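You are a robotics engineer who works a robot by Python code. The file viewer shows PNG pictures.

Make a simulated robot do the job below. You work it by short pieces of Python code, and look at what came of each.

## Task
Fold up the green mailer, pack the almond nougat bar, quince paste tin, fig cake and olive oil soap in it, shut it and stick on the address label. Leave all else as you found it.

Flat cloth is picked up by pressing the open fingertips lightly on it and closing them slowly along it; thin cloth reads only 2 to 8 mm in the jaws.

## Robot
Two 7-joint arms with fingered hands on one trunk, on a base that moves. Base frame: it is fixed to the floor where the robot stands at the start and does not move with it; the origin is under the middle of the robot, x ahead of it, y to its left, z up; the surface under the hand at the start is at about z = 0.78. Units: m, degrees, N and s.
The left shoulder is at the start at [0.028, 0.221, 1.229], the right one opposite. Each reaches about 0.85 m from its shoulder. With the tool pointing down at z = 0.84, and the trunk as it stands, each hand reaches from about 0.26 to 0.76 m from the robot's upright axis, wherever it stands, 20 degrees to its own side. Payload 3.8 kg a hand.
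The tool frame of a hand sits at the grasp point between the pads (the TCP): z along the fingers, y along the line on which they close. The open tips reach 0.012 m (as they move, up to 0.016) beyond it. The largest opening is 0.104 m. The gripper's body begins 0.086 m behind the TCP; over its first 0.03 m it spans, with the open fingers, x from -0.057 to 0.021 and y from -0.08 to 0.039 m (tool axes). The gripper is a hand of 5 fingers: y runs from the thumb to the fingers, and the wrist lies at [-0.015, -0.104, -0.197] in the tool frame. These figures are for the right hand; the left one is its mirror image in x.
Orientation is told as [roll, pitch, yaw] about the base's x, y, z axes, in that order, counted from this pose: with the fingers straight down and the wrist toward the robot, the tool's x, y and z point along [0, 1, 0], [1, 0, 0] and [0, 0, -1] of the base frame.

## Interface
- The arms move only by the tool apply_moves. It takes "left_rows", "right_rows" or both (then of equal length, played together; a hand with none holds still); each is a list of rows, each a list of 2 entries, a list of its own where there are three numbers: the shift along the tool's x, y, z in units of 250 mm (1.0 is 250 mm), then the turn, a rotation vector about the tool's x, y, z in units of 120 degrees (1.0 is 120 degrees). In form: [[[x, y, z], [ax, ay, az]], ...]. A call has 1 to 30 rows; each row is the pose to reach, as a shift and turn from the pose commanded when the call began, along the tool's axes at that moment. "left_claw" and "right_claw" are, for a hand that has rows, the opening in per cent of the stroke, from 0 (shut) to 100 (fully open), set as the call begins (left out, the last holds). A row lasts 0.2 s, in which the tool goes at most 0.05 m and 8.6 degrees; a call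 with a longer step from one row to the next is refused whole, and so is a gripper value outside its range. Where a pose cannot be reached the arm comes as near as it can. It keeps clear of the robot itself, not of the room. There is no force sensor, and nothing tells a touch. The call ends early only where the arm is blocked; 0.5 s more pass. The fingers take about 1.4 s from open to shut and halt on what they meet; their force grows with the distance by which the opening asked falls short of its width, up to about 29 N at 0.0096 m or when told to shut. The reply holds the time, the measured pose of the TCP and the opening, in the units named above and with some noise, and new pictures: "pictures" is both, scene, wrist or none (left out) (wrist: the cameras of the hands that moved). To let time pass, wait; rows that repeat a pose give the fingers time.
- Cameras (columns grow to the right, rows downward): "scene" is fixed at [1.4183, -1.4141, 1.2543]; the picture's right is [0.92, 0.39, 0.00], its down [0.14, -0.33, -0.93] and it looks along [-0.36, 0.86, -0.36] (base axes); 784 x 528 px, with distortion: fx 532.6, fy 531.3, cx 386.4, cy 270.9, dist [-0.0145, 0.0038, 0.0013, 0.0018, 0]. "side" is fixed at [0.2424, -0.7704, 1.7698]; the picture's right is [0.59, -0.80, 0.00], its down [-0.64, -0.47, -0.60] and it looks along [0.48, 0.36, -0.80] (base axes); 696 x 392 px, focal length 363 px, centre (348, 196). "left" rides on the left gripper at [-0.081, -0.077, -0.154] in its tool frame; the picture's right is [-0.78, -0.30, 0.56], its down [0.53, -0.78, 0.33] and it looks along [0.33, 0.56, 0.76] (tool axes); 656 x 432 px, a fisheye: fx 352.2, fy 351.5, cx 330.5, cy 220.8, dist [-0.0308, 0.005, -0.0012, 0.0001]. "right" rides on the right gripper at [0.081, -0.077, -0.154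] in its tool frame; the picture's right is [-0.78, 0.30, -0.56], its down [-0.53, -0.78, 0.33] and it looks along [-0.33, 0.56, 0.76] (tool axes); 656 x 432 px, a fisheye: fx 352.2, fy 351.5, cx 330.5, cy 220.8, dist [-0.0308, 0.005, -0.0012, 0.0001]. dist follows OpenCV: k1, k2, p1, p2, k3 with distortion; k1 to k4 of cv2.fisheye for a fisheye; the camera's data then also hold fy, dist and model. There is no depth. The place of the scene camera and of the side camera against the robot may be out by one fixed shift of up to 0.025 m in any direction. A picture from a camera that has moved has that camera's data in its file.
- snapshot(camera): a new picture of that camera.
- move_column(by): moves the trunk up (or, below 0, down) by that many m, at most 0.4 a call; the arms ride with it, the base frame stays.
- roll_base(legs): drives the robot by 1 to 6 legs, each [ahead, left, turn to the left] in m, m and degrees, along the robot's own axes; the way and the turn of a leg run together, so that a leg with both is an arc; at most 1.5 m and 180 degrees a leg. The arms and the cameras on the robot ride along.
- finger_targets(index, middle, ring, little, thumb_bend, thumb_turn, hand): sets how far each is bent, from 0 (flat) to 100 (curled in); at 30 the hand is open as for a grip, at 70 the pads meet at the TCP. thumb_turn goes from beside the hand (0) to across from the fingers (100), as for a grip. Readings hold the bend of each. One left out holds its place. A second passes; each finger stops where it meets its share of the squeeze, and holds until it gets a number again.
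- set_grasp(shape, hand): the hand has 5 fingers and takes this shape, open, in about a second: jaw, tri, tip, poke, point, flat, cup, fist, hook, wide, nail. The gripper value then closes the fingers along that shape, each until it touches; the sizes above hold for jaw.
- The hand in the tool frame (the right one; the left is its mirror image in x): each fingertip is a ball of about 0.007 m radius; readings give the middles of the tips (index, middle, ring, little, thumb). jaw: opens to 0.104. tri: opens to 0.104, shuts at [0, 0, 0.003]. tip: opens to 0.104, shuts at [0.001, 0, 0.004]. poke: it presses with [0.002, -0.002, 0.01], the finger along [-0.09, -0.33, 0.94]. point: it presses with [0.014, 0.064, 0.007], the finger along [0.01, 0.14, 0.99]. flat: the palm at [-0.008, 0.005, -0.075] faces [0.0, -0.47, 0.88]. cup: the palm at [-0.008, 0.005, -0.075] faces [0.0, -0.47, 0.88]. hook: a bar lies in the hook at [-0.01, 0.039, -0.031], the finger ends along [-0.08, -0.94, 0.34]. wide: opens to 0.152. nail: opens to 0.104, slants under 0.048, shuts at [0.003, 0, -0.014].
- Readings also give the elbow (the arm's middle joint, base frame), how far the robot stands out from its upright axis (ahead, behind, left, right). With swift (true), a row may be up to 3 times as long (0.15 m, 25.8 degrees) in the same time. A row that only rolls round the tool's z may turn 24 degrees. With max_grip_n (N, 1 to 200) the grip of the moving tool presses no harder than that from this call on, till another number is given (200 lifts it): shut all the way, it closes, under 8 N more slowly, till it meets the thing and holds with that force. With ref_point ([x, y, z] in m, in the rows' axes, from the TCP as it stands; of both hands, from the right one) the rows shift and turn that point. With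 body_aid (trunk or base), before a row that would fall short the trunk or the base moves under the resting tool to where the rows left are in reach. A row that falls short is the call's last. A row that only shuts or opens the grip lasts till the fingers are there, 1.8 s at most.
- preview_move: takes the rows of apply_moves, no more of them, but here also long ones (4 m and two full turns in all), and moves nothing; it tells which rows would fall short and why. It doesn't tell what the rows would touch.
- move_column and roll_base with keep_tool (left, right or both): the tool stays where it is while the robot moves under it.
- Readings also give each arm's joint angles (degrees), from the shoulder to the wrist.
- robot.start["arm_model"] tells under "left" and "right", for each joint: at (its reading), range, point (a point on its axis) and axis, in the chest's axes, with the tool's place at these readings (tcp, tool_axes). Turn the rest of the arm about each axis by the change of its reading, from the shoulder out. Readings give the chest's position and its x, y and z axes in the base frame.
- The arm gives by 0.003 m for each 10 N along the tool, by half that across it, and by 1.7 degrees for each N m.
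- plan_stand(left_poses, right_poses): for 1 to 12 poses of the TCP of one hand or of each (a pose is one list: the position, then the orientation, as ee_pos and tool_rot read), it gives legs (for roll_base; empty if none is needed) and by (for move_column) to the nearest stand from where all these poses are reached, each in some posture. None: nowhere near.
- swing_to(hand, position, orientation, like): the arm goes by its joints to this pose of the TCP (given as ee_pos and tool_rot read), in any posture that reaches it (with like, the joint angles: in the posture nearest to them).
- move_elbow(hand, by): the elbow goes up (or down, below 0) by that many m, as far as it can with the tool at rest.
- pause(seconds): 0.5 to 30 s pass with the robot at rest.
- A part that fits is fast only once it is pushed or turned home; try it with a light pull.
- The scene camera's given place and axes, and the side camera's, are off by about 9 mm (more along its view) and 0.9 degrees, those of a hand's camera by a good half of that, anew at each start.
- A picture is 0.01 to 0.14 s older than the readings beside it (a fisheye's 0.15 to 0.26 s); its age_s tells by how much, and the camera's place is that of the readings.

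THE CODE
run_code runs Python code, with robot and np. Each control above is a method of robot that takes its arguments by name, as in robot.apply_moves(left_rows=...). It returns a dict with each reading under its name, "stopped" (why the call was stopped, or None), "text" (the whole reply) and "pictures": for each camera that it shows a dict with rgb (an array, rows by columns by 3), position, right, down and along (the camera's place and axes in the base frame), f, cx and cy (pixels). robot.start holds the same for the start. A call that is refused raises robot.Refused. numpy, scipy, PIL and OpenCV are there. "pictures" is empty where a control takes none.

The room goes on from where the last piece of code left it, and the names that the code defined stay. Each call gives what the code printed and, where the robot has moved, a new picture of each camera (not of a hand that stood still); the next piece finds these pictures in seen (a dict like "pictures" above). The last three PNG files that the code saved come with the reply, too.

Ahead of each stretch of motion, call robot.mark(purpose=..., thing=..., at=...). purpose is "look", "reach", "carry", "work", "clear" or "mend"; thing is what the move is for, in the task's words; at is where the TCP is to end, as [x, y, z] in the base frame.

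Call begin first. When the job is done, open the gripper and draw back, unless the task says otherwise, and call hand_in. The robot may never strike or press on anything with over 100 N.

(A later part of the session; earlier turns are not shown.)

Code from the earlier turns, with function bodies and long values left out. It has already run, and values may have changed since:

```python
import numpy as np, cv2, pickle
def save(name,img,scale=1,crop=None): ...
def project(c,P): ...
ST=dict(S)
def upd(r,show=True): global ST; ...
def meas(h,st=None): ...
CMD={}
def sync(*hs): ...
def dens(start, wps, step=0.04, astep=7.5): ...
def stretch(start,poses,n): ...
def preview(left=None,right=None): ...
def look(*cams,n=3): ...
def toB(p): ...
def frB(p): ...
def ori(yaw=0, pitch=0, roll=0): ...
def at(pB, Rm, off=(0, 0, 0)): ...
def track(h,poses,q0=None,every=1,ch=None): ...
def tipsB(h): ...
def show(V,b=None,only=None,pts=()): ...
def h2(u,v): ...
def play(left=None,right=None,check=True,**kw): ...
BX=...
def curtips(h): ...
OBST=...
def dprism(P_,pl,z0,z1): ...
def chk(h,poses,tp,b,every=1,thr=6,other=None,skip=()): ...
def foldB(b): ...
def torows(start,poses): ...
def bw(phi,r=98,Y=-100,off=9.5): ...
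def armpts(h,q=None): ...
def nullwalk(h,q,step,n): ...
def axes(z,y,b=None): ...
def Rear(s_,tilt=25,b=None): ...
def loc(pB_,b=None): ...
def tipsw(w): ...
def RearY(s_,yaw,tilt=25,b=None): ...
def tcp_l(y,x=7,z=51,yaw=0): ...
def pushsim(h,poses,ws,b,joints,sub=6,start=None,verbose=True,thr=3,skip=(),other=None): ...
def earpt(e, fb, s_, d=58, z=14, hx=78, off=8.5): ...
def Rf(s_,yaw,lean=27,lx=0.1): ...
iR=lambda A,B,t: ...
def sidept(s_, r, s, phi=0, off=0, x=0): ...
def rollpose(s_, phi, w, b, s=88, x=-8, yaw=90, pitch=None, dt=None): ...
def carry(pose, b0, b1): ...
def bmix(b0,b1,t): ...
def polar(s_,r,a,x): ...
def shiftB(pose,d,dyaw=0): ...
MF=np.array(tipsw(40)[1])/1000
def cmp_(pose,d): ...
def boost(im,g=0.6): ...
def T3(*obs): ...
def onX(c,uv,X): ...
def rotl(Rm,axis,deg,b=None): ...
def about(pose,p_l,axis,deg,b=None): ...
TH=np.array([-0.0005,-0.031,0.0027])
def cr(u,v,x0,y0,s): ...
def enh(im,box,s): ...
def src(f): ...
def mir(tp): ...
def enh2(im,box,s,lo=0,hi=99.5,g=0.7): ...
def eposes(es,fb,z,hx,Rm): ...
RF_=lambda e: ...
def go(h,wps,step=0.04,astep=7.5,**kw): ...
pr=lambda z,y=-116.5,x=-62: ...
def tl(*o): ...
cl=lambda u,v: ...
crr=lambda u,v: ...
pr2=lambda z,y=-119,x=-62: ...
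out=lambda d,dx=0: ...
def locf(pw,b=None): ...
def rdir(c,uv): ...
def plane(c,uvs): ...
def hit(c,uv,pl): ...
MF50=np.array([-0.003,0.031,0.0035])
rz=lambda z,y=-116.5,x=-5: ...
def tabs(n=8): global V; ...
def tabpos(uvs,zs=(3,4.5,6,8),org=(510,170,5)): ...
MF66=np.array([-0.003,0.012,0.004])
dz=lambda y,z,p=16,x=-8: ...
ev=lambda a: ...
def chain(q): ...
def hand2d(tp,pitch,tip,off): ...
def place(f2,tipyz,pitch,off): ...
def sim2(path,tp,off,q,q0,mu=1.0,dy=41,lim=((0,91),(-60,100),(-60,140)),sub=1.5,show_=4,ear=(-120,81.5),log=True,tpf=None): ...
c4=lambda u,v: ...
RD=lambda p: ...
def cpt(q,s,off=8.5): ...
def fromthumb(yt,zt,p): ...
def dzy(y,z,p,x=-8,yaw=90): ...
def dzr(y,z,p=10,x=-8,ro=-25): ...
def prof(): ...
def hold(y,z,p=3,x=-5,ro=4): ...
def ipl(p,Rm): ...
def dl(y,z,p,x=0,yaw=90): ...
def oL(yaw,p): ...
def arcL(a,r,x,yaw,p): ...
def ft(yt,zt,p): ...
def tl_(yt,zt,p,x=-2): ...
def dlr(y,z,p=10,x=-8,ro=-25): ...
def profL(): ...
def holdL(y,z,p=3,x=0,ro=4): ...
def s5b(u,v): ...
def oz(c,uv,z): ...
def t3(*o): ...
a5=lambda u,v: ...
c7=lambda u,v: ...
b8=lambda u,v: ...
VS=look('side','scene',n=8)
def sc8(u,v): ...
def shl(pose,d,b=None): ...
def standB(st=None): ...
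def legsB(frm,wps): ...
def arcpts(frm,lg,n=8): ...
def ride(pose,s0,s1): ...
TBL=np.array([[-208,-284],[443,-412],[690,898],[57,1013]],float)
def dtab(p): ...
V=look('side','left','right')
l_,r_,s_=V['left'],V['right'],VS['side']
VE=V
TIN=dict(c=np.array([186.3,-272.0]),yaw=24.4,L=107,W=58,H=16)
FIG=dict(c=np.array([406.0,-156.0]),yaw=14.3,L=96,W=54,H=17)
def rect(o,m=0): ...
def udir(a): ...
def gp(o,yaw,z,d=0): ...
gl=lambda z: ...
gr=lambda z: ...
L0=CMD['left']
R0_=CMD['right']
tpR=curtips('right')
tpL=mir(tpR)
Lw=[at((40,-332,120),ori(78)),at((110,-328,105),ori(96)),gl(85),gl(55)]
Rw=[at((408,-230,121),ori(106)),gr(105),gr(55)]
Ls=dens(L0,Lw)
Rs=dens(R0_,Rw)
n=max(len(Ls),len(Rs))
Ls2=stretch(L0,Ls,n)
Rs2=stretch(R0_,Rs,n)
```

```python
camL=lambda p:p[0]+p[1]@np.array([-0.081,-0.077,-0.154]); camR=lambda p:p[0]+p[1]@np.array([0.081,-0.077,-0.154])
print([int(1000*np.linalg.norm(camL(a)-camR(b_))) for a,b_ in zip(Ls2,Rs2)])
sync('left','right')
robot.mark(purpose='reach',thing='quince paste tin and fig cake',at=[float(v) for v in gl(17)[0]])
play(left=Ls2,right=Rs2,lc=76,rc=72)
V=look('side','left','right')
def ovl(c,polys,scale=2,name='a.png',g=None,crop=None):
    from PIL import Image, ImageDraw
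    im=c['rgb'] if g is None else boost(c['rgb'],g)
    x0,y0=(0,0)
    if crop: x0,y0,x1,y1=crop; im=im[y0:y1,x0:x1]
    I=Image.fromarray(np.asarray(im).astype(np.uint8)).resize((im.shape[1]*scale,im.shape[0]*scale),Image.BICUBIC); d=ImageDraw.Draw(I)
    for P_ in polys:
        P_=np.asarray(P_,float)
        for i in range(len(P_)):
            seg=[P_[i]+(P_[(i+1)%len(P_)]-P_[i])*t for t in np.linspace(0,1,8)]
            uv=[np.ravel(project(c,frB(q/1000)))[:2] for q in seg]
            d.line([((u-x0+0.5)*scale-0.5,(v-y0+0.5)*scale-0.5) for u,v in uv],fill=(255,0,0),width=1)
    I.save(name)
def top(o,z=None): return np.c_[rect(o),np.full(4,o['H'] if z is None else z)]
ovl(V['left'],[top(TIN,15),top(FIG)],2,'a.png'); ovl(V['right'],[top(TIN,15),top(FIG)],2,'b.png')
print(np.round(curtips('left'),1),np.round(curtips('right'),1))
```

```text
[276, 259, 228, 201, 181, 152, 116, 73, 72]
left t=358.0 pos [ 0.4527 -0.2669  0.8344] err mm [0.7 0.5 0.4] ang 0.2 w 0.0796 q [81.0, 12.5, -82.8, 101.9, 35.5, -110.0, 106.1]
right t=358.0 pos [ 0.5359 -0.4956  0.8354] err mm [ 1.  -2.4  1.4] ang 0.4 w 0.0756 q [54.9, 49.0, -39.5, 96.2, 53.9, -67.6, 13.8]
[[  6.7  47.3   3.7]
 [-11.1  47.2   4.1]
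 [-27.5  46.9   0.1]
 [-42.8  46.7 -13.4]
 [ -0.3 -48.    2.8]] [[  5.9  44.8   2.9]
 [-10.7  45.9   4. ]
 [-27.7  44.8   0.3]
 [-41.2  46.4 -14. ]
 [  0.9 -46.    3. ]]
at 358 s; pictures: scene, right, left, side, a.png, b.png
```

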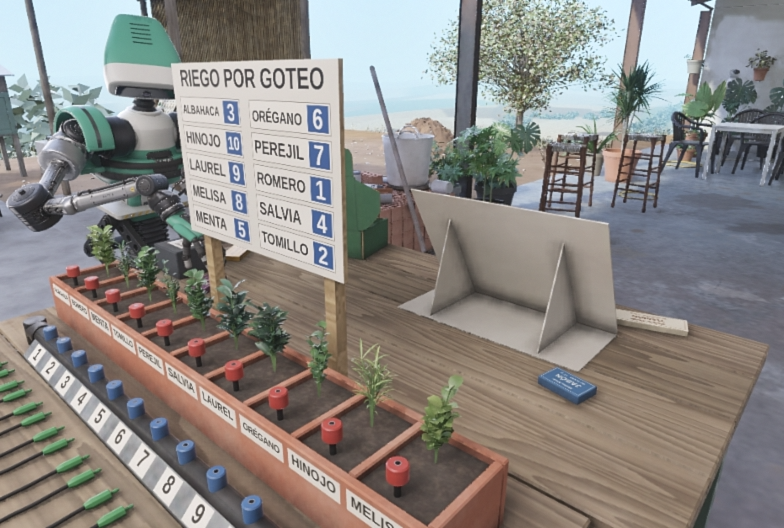

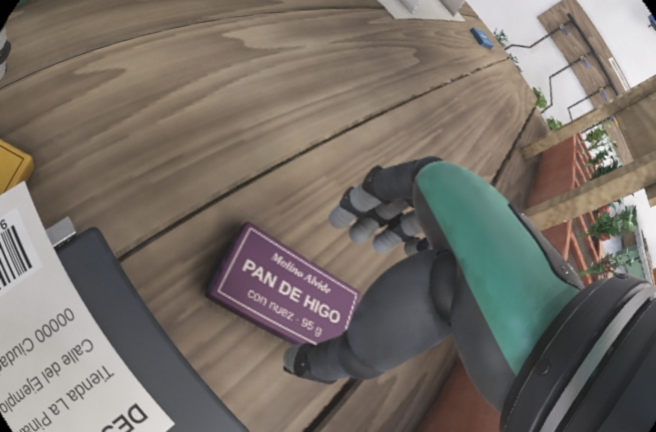

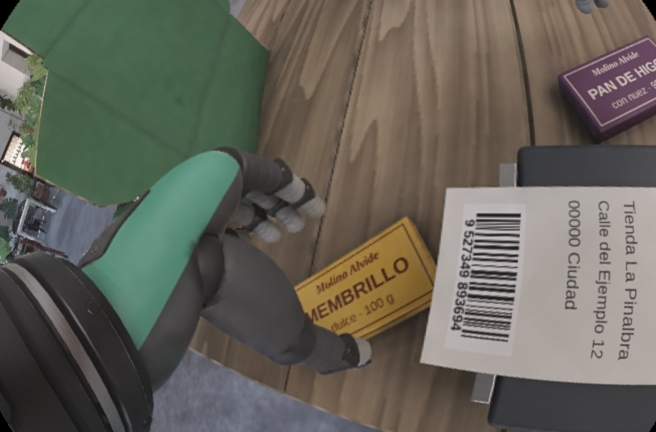

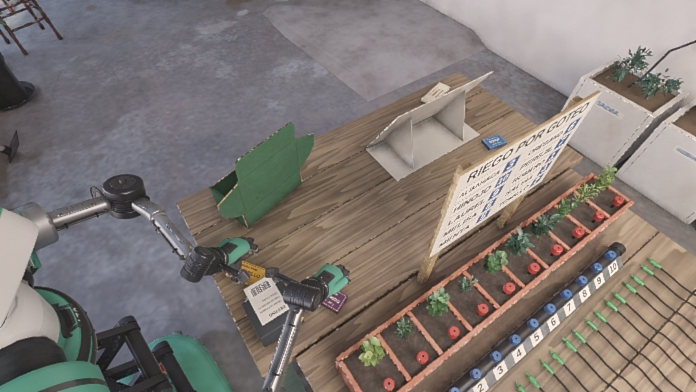

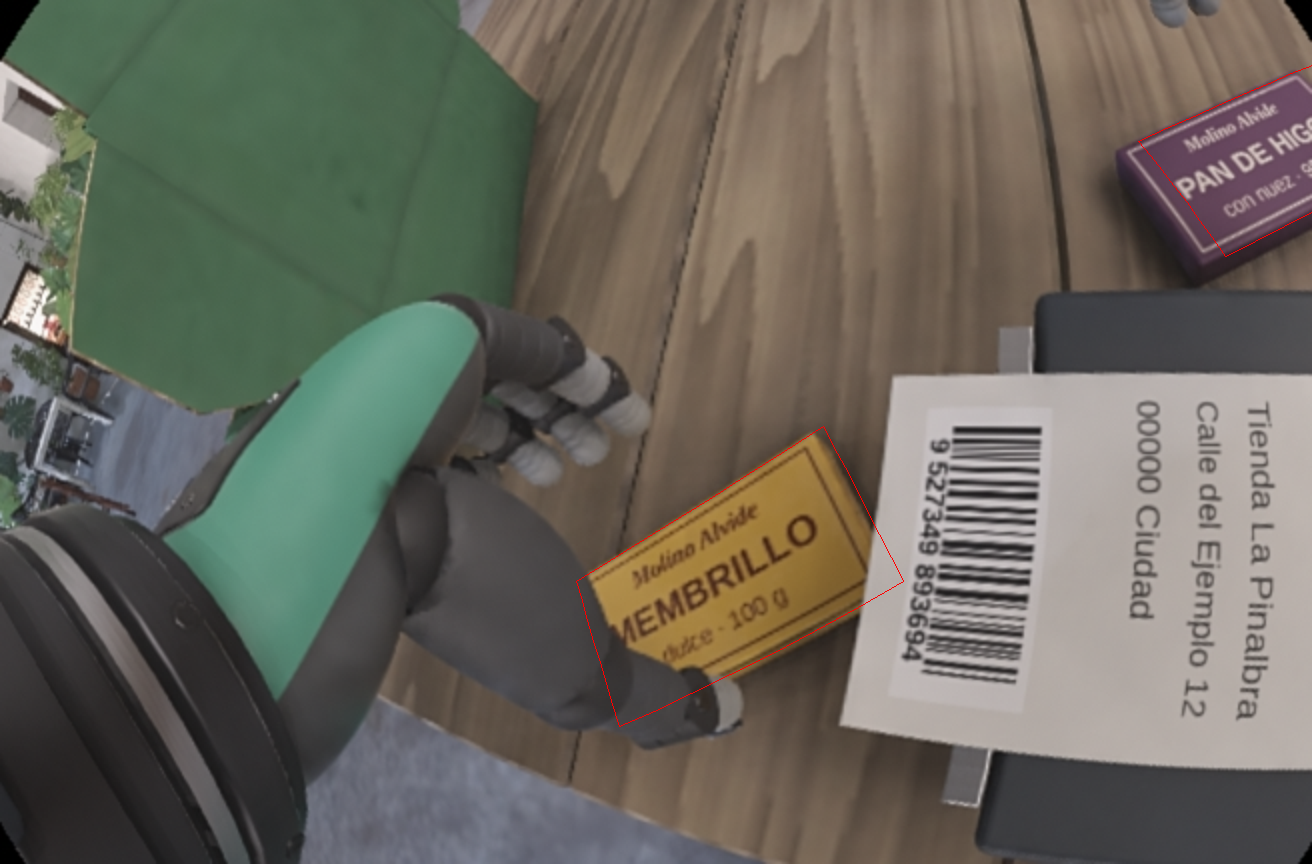

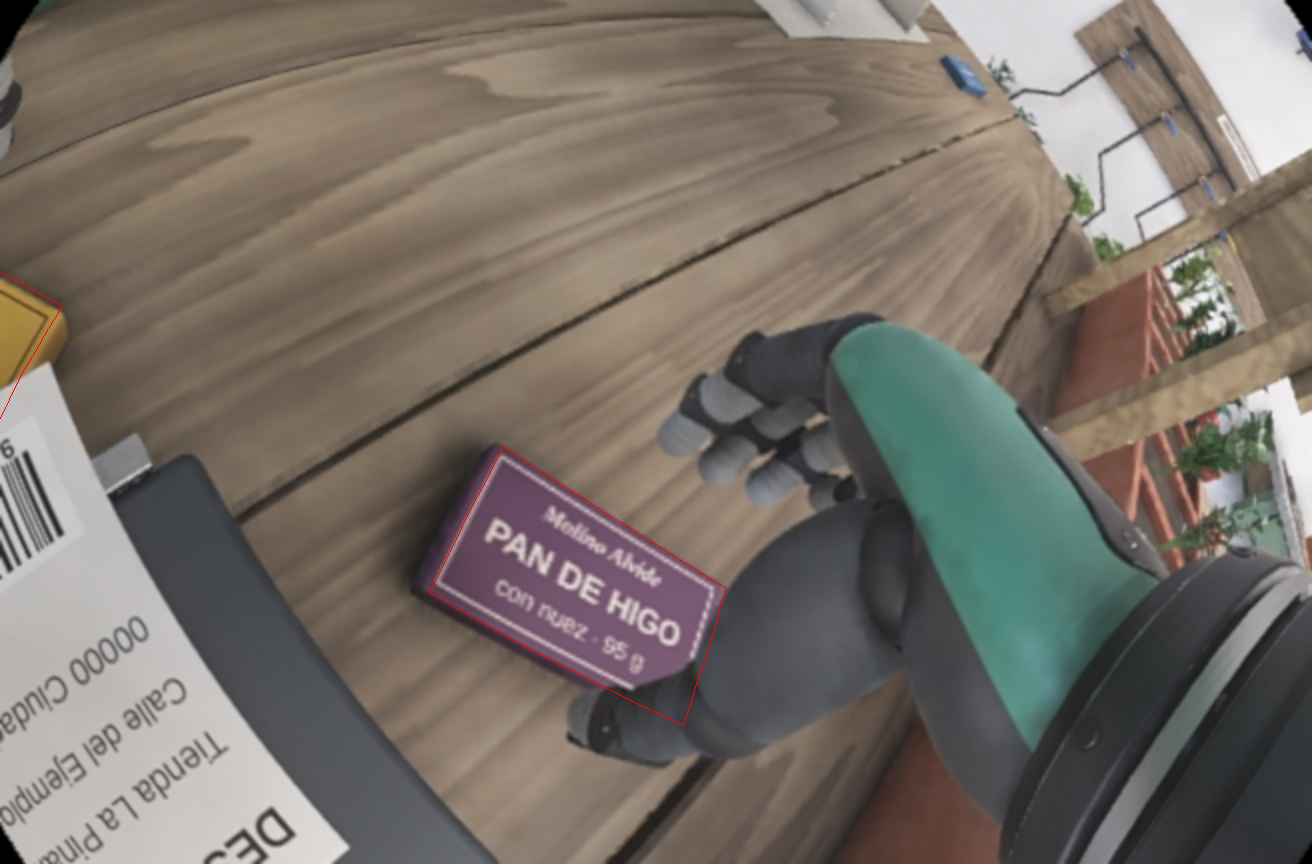

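```python
gr=lambda z: gp(dict(FIG,c=FIG['c']+np.array([-1.5,0])),FIG['yaw']+90,z,4)
play(left=[gl(30),gl(17),gl(13.5)],right=[gr(30),gr(17),gr(13.5)])
play(left=[gl(13.5)],right=[gr(13.5)],lc=0,rc=0,max_grip_n=14)
for h in ('left','right'): print(h,ST[h+'_grip_width'],ST[h+'_bend'],np.round(tipsB(h),1))
V=look('left','right')
ovl(V['left'],[top(TIN,15),top(FIG)],2,'a.png'); ovl(V['right'],[top(TIN,15),top(FIG)],2,'b.png')
```

```text
left t=359.0 pos [ 0.4517 -0.2701  0.7922] err mm [-0.3 -2.7 -0.3] ang 0.2 w 0.0795 q [78.3, 12.5, -86.6, 99.7, 32.6, -105.6, 108.0]
right t=359.0 pos [ 0.5343 -0.4931  0.793 ] err mm [-0.8 -1.4  0.5] ang 0.3 w 0.0756 q [51.4, 47.8, -40.8, 94.0, 51.3, -62.6, 13.4]
left t=360.5 pos [ 0.4516 -0.27    0.7923] err mm [-0.4 -2.6 -0.2] ang 0.2 w 0.0539 q [78.3, 12.5, -86.6, 99.7, 32.7, -105.7, 107.9]
right t=360.5 pos [ 0.5342 -0.4934  0.7932] err mm [-0.9 -1.7  0.7] ang 0.3 w 0.0506 q [51.4, 47.9, -40.8, 94.0, 51.3, -62.7, 13.4]
left 0.0539 [51.0, 51.0, 51.0, 55.0, 47.0, 99.0] [[ 185.  -238.8    9. ]
 [ 168.6 -245.8    9.1]
 [ 154.9 -253.1   13.9]
 [ 141.8 -261.    25. ]
 [ 208.1 -305.2    9.8]]
right 0.0506 [52.0, 52.0, 52.0, 44.0, 49.0, 99.0] [[ 388.8 -129.5   10. ]
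 [ 405.6 -124.5   11. ]
 [ 421.6 -121.4   15.4]
 [ 433.3 -105.5   26.4]
 [ 410.7 -192.6   10.5]]
at 360 s; pictures: scene, right, left, side, a.png, b.png
```

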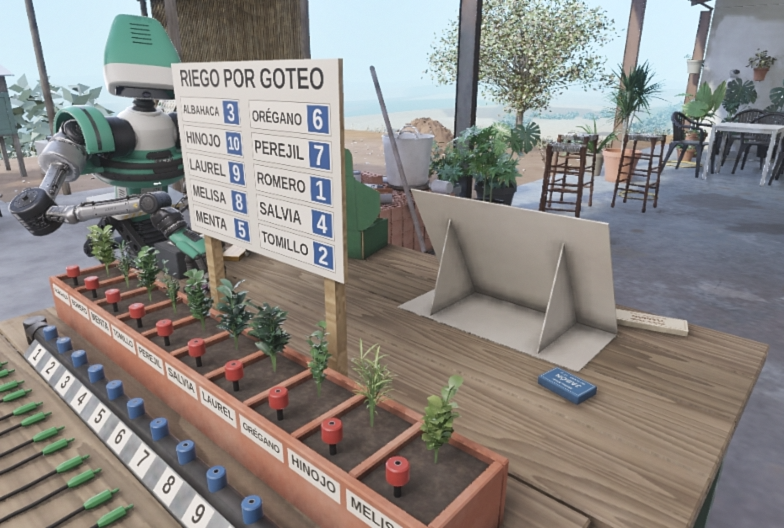

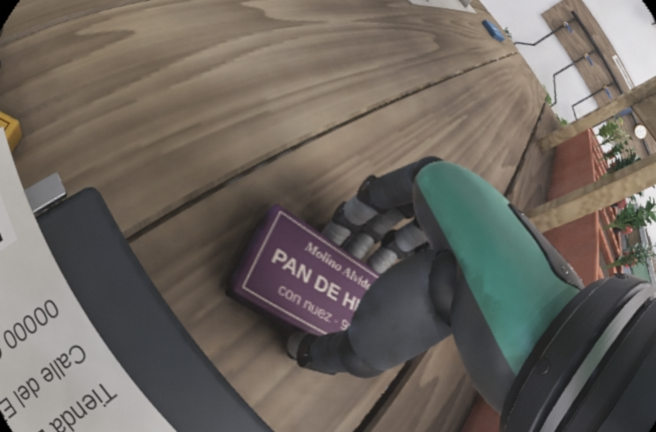

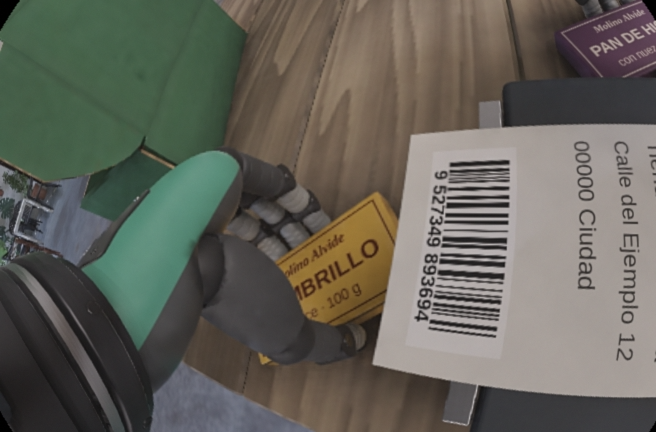

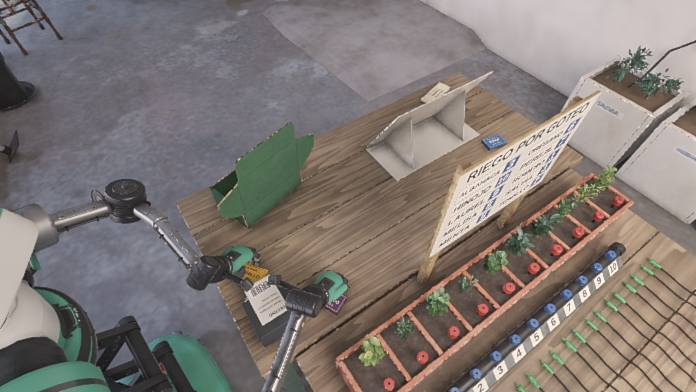

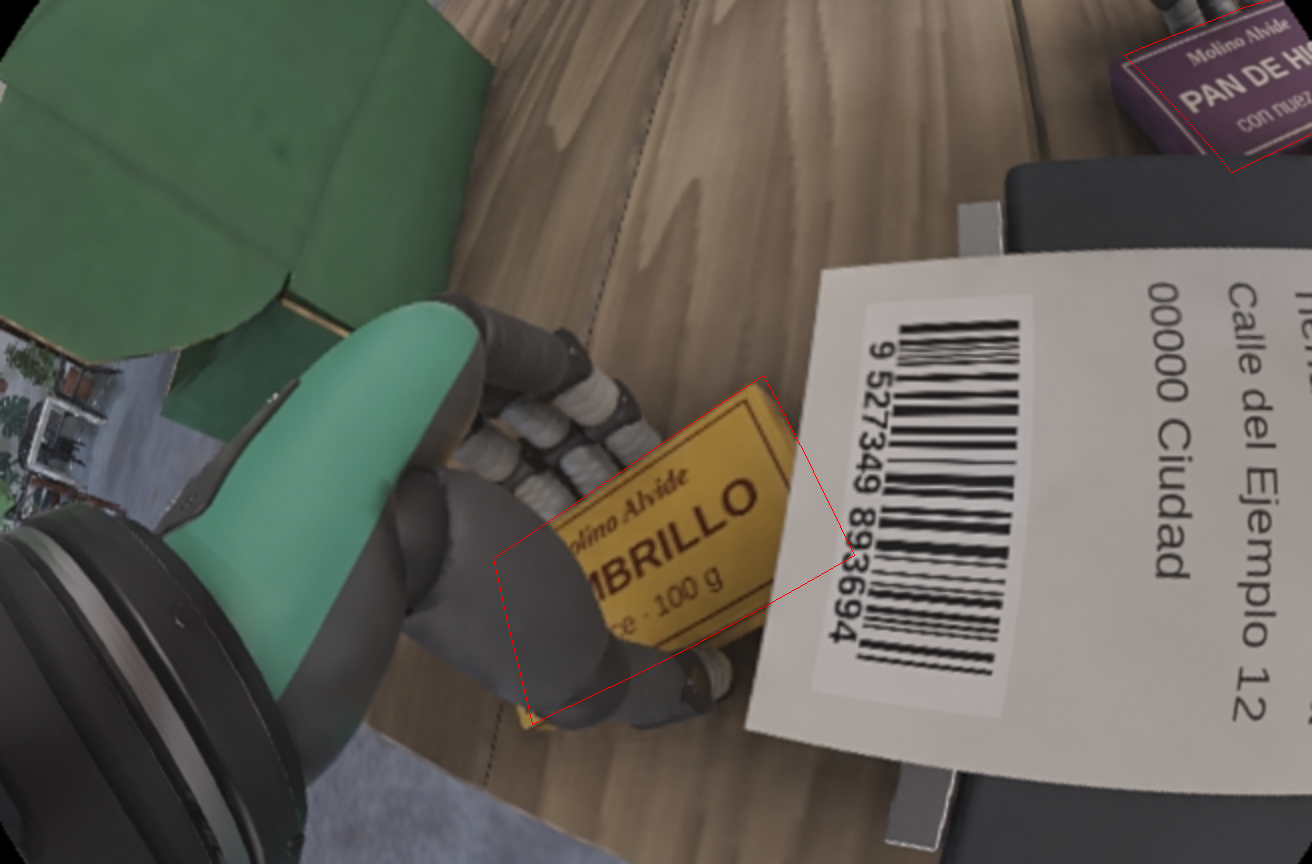

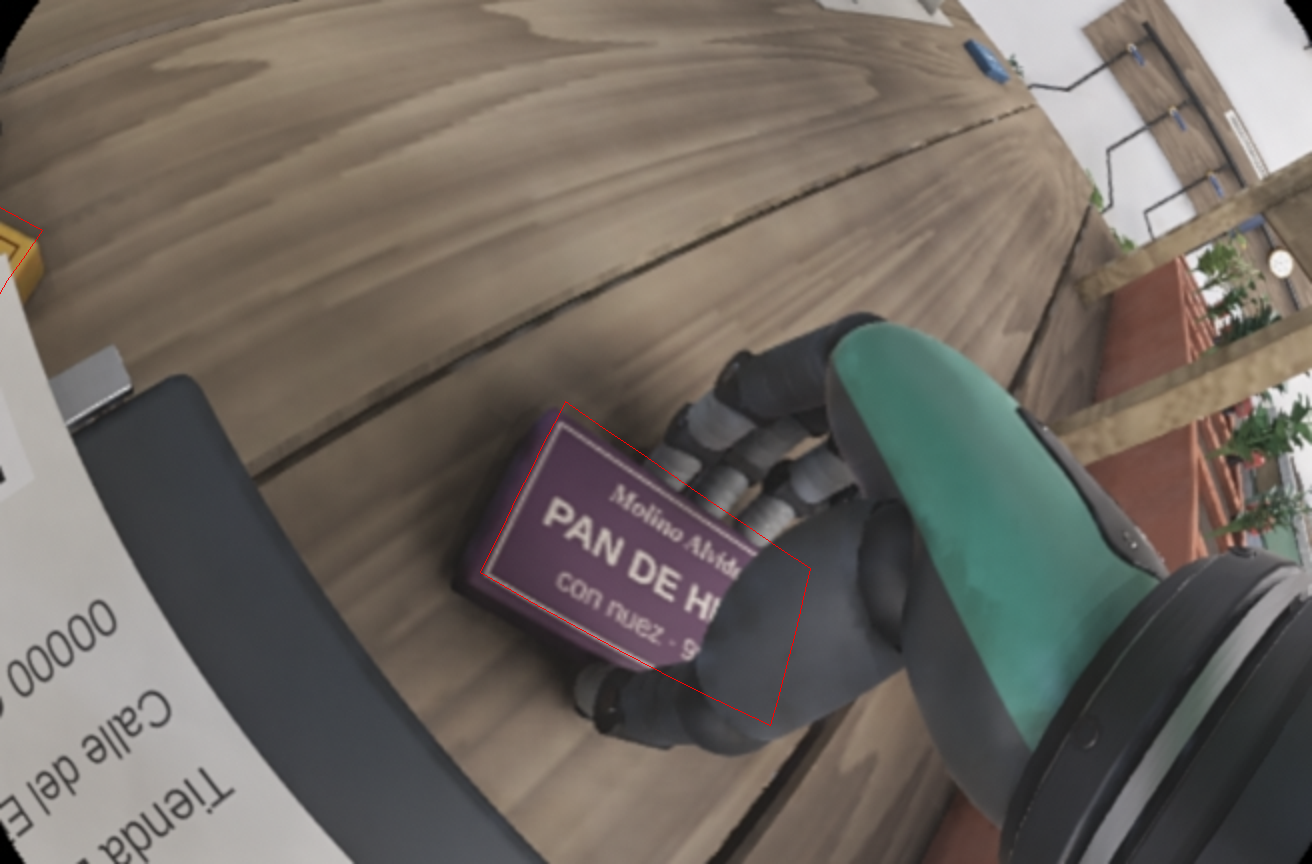

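```python
VL2=V
print('label',t3((V['left'],h2(822,269)),(VE['right'],h2(466,168)),(VE['left'],h2(1030,41))),t3((V['left'],h2(745,729)),(VE['right'],h2(291,213)),(VE['left'],h2(1165,122))))
def rel(a,l_,z,yaw,s=None,pitch=0,roll=0):
    s=s or standB(); p=np.array(s[:2])+a*udir(s[2])+l_*udir(s[2]+90)
    return at((p[0],p[1],z),ori(s[2]+yaw,pitch,roll))
def held(pose,o,d,zc):
    # corners of a held item; d: centre offset along tool x (mm), zc: bottom below the TCP
    P_=[]
    for i in (-1,-0.5,0,0.5,1):
        for j in (-1,1):
            for z in (zc,zc-o['H']):
                P_.append(toB(pose[0]+pose[1]@np.array([d+i*o['L']/2,j*o['W']/2,z])/1000)*1000)
    return np.array(P_)
def hchk(poses,o,d,zc,names,thr=25):
    for k,p in enumerate(poses):
        P_=held(p,o,d,zc); rr={}
        for n_ in names:
            dd=np.min(dprism(P_,*OBST[n_]))
            if dd<thr: rr[n_]=int(dd)
        if rr: print('held',k,rr)
OBST.pop('tin');OBST.pop('fig')
L0=CMD['left'];R0_=CMD['right']
Lw=[gl(20),shiftB(gl(45),(-14,-3,0)),at((150,-300,85),ori(104)),at((95,-345,115),ori(70)),rel(410,120,122,-62)]
Rw=[gr(20),gr(50),gr(105),at((385,-230,128),ori(118)),rel(440,-175,125,60)]
Ls=dens(L0,Lw); Rs=dens(R0_,Rw); print(len(Ls),len(Rs))
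tl0,tr0=curtips('left'),curtips('right')
chk('left',Ls,tl0,BX,thr=25,skip=('table',)); chk('right',Rs,tr0,BX,thr=25,skip=('table',))
hchk(Ls,TIN,4,14,['label','disp']); hchk(Rs,FIG,-4,14,['label','disp'])
track('left',Ls,every=6);track('right',Rs,every=6)
s0=standB(); W=[(-570,-540,45),(-550,-70,0)]
lg=legsB(s0,W); path=arcpts(s0,lg[0],14)+arcpts(W[0],lg[1],10); print([int(dtab(p)) for p in path])
pl=[ride(Ls[-1],s0,p) for p in path]; prr=[ride(Rs[-1],s0,p) for p in path]
chk('left',pl,tl0,BX,thr=30,skip=('table',)); chk('right',prr,tr0,BX,thr=30,skip=('table',)); hchk(prr,FIG,-4,14,['label','disp'],30)
print(np.round(toB(Ls[-1][0])*1000),np.round(toB(Rs[-1][0])*1000))
```

```text
label [ 266.7 -240.4   75.3] [ 252.  -315.3   75.3]
15 10
0 [  79   13  -86  100   33 -106  108] err 0.0001 elbow [-109. -402.  212.] wrist [ 219. -372.  217.]
6 [ 84  39 -79 133  43 -96  84] err 0.0000 elbow [-236. -429.  255.] wrist [  90. -429.  300.]
12 [ 84  68 -73 137  71 -61  25] err 0.0001 elbow [-340. -527.  289.] wrist [ -39. -395.  317.]
14 [ 84  72 -72 132  88 -58  -2] err 0.0000 elbow [-350. -544.  295.] wrist [ -73. -368.  319.]
0 [ 52  48 -41  95  51 -64  14] err 0.0001 elbow [ 566. -557.  177.] wrist [ 441. -255.  217.]
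6 [ 51  61 -31 116  74 -73   2] err 0.0000 elbow [ 608. -594.  220.] wrist [ 442. -329.  324.]
9 [ 47  64 -30 125  86 -73 -13] err 0.0000 elbow [ 616. -610.  224.] wrist [ 420. -365.  322.]
[407, 417, 424, 428, 430, 429, 425, 418, 412, 410, 413, 419, 429, 443, 431, 420, 411, 404, 399, 395, 394, 392, 387, 377]
left 23 {'middleT/F': 23, 'indexT/F': 26, 'middleT/iL': 28, 'ringT/iL': 29}
[  28. -337.  122.] [ 324. -321.  125.]
at 360 s; pictures: none, as the robot has not moved
```

```python
robot.mark(purpose='carry',thing='quince paste tin and fig cake',at=[float(v) for v in frB(np.array([-0.03,-0.105,0.018]))])
n=max(len(Ls),len(Rs))
play(left=Ls,right=Rs,pad='end')
V=look('left','right')
print(ST['left_grip_width'],ST['right_grip_width'])
def heldov(c,h,o,d,zc,name):
    P_=held(meas(h),o,d,zc); idx=[1,3,19,17]
    ovl(c,[P_[idx]],2,name)
heldov(V['left'],'left',TIN,4,14,'a.png');heldov(V['right'],'right',FIG,-4,14,'b.png')
```

```text
left t=364.0 pos [ 0.4089 -0.097   0.9018] err mm [0.1 0.5 0.8] ang 0.2 w 0.0498 q [83.8, 72.0, -72.5, 132.1, 88.4, -57.2, -2.8]
right t=364.0 pos [ 0.383  -0.3953  0.9042] err mm [-0.5 -2.3  0.2] ang 0.1 w 0.0494 q [46.9, 64.8, -30.1, 124.6, 86.4, -72.1, -13.9]
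0.0498 0.0494
at 364 s; pictures: scene, right, left, side, a.png, b.png
```

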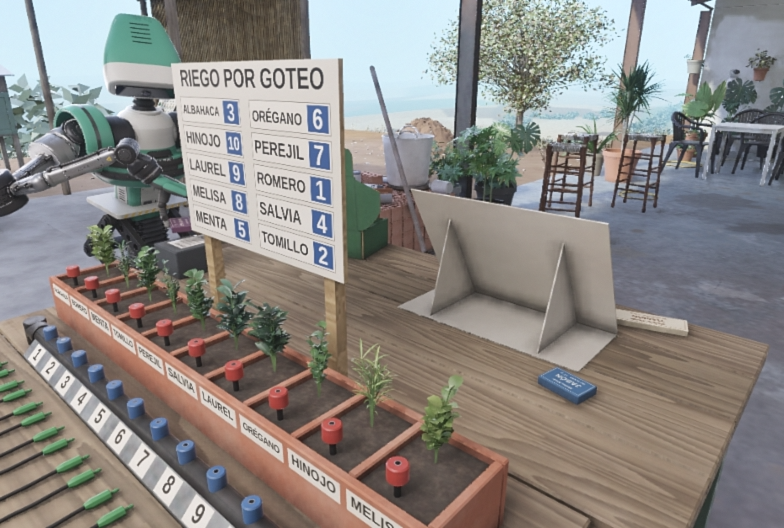

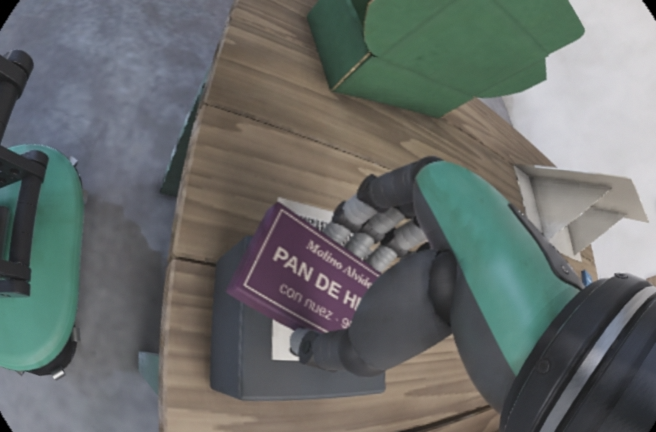

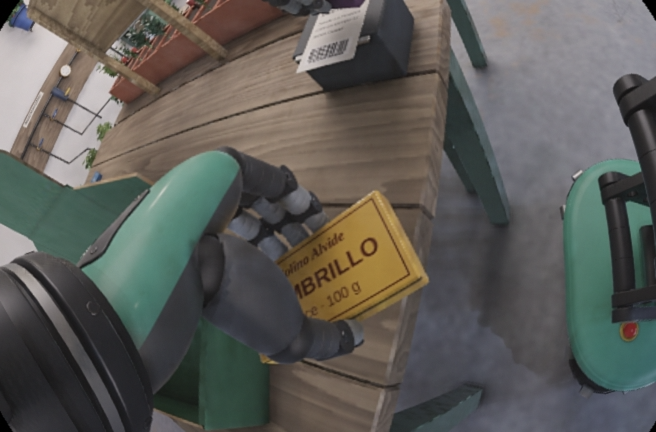

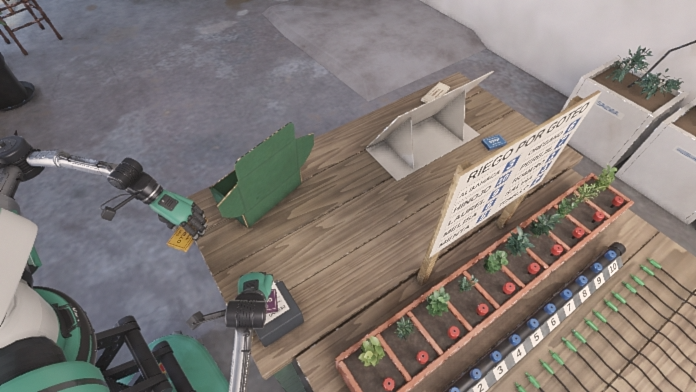

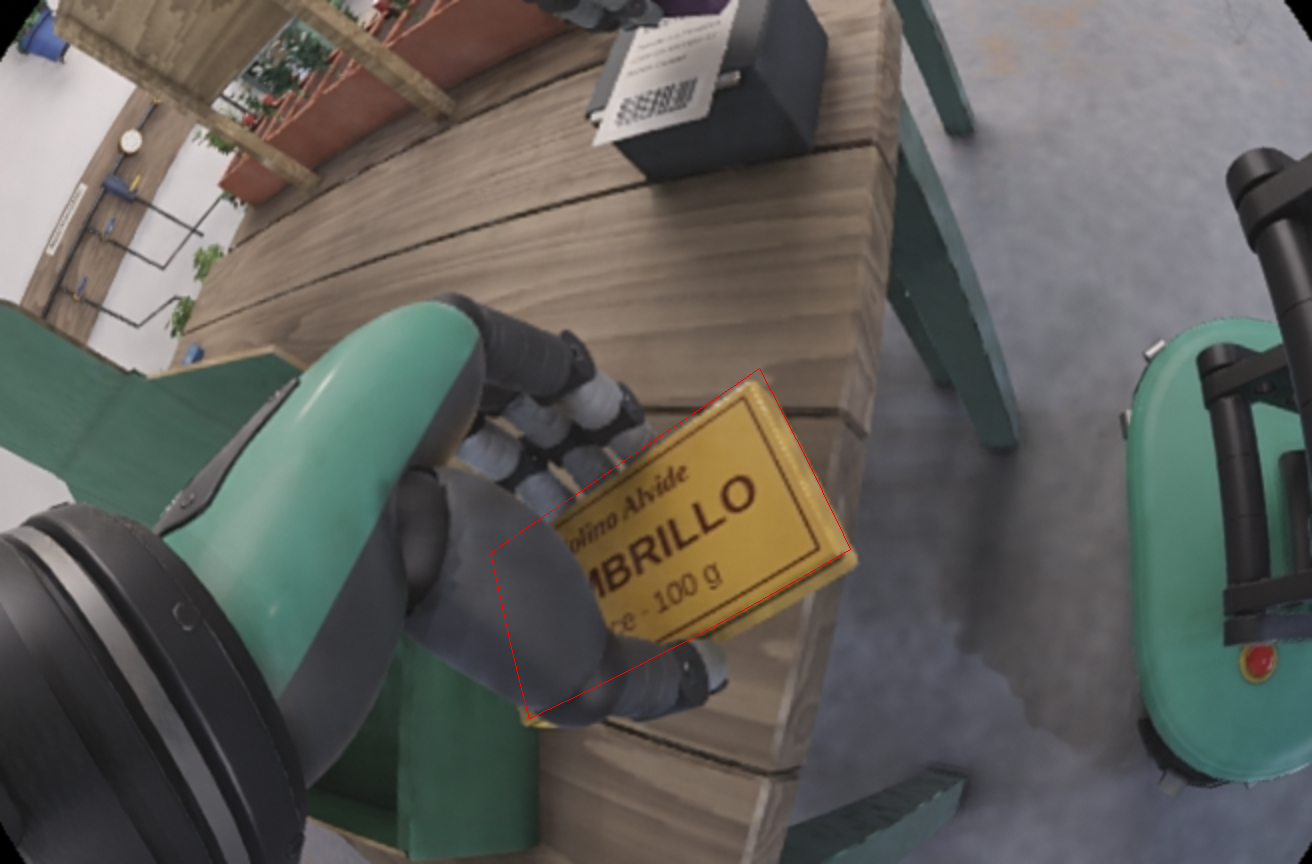

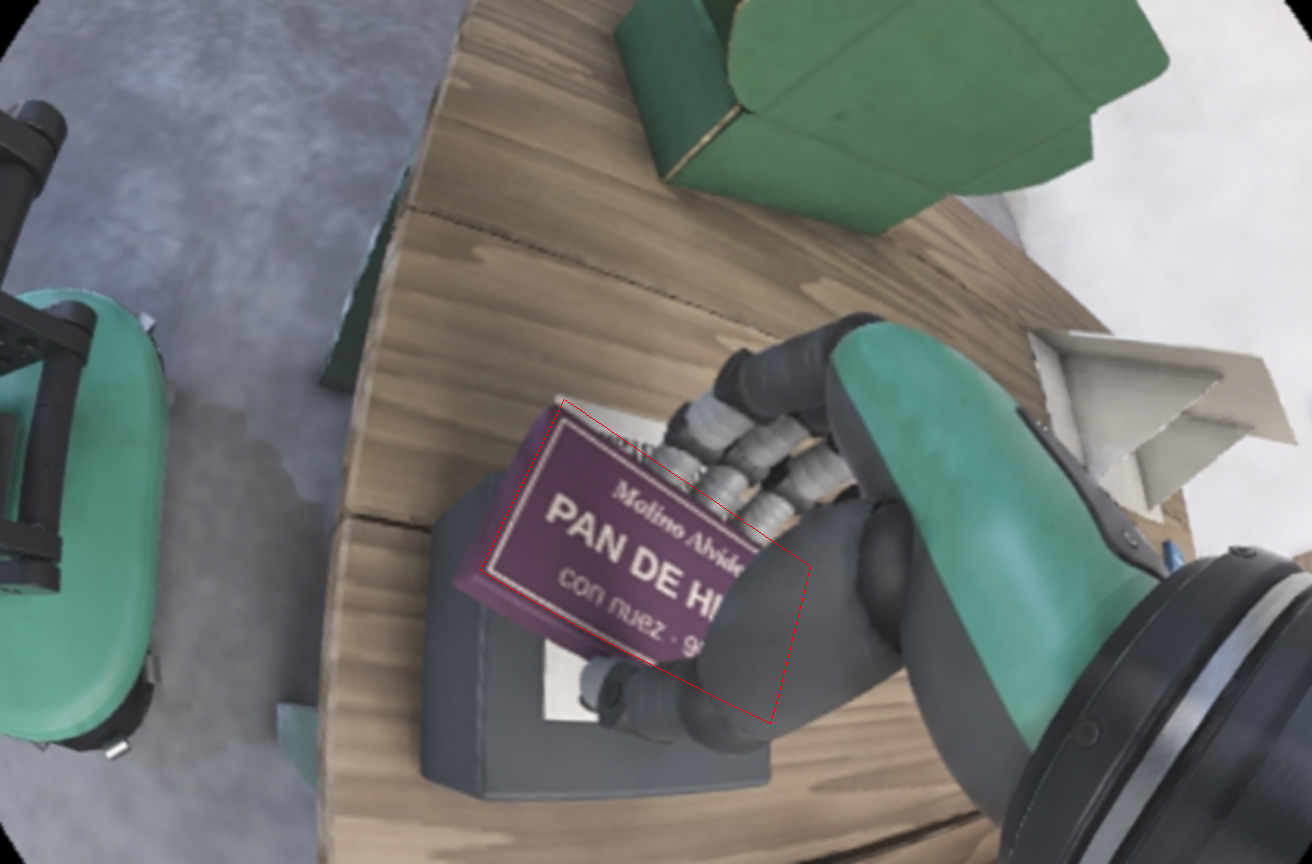

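```python
for h in ('left','right'): print(h,ST[h+'_bend'],ST[h+'_fingertips'])
save('a.png',enh2(V['left']['rgb'],(220,150,440,380),4,0,99.9,0.7))
```

```text
left [51.0, 51.0, 52.0, 57.0, 50.0, 100.0] [[-0.0058, 0.0311, 0.0046], [0.0118, 0.0322, 0.0043], [0.0275, 0.0319, -0.0002], [0.042, 0.0269, -0.0117], [-0.0001, -0.0362, 0.0027]]
right [52.0, 52.0, 52.0, 50.0, 49.0, 100.0] [[0.0061, 0.0306, 0.0043], [-0.0108, 0.0304, 0.0037], [-0.0272, 0.0303, 0.0003], [-0.0432, 0.0362, -0.0117], [0.0002, -0.036, 0.0026]]
at 364 s; pictures: a.png
```

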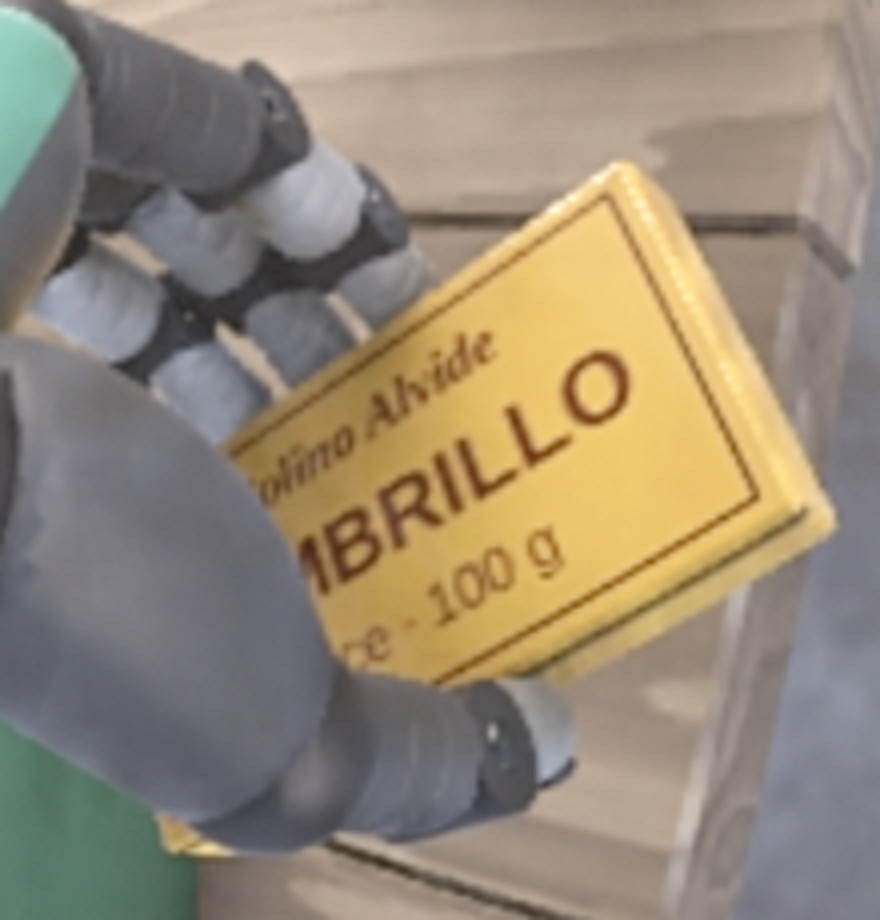

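```python
def drive(W):
    s0=standB(); lg=legsB(s0,W)
    r=robot.roll_base(legs=lg); upd(r,False)
    print('stopped',r['stopped'],'cut',r.get('cut short'),'t',r['time_s'],np.round(standB(),1))
    sync('left','right')
    for h in ('left','right'): print(h,np.round(toB(meas(h)[0])*1000),ST[h+'_grip_width'])
drive([(-570,-540,45),(-550,-70,0)])
V=look('side','left','right')
show(V,BX)
```

```text
stopped None cut None t 371.1 [-535.8  -76.9    0.5]
left [-128.   55.  123.] 0.0501
right [ -92. -243.  125.] 0.0479
at 371 s; pictures: scene, right, left, side, a.png, b.png, c.png
```

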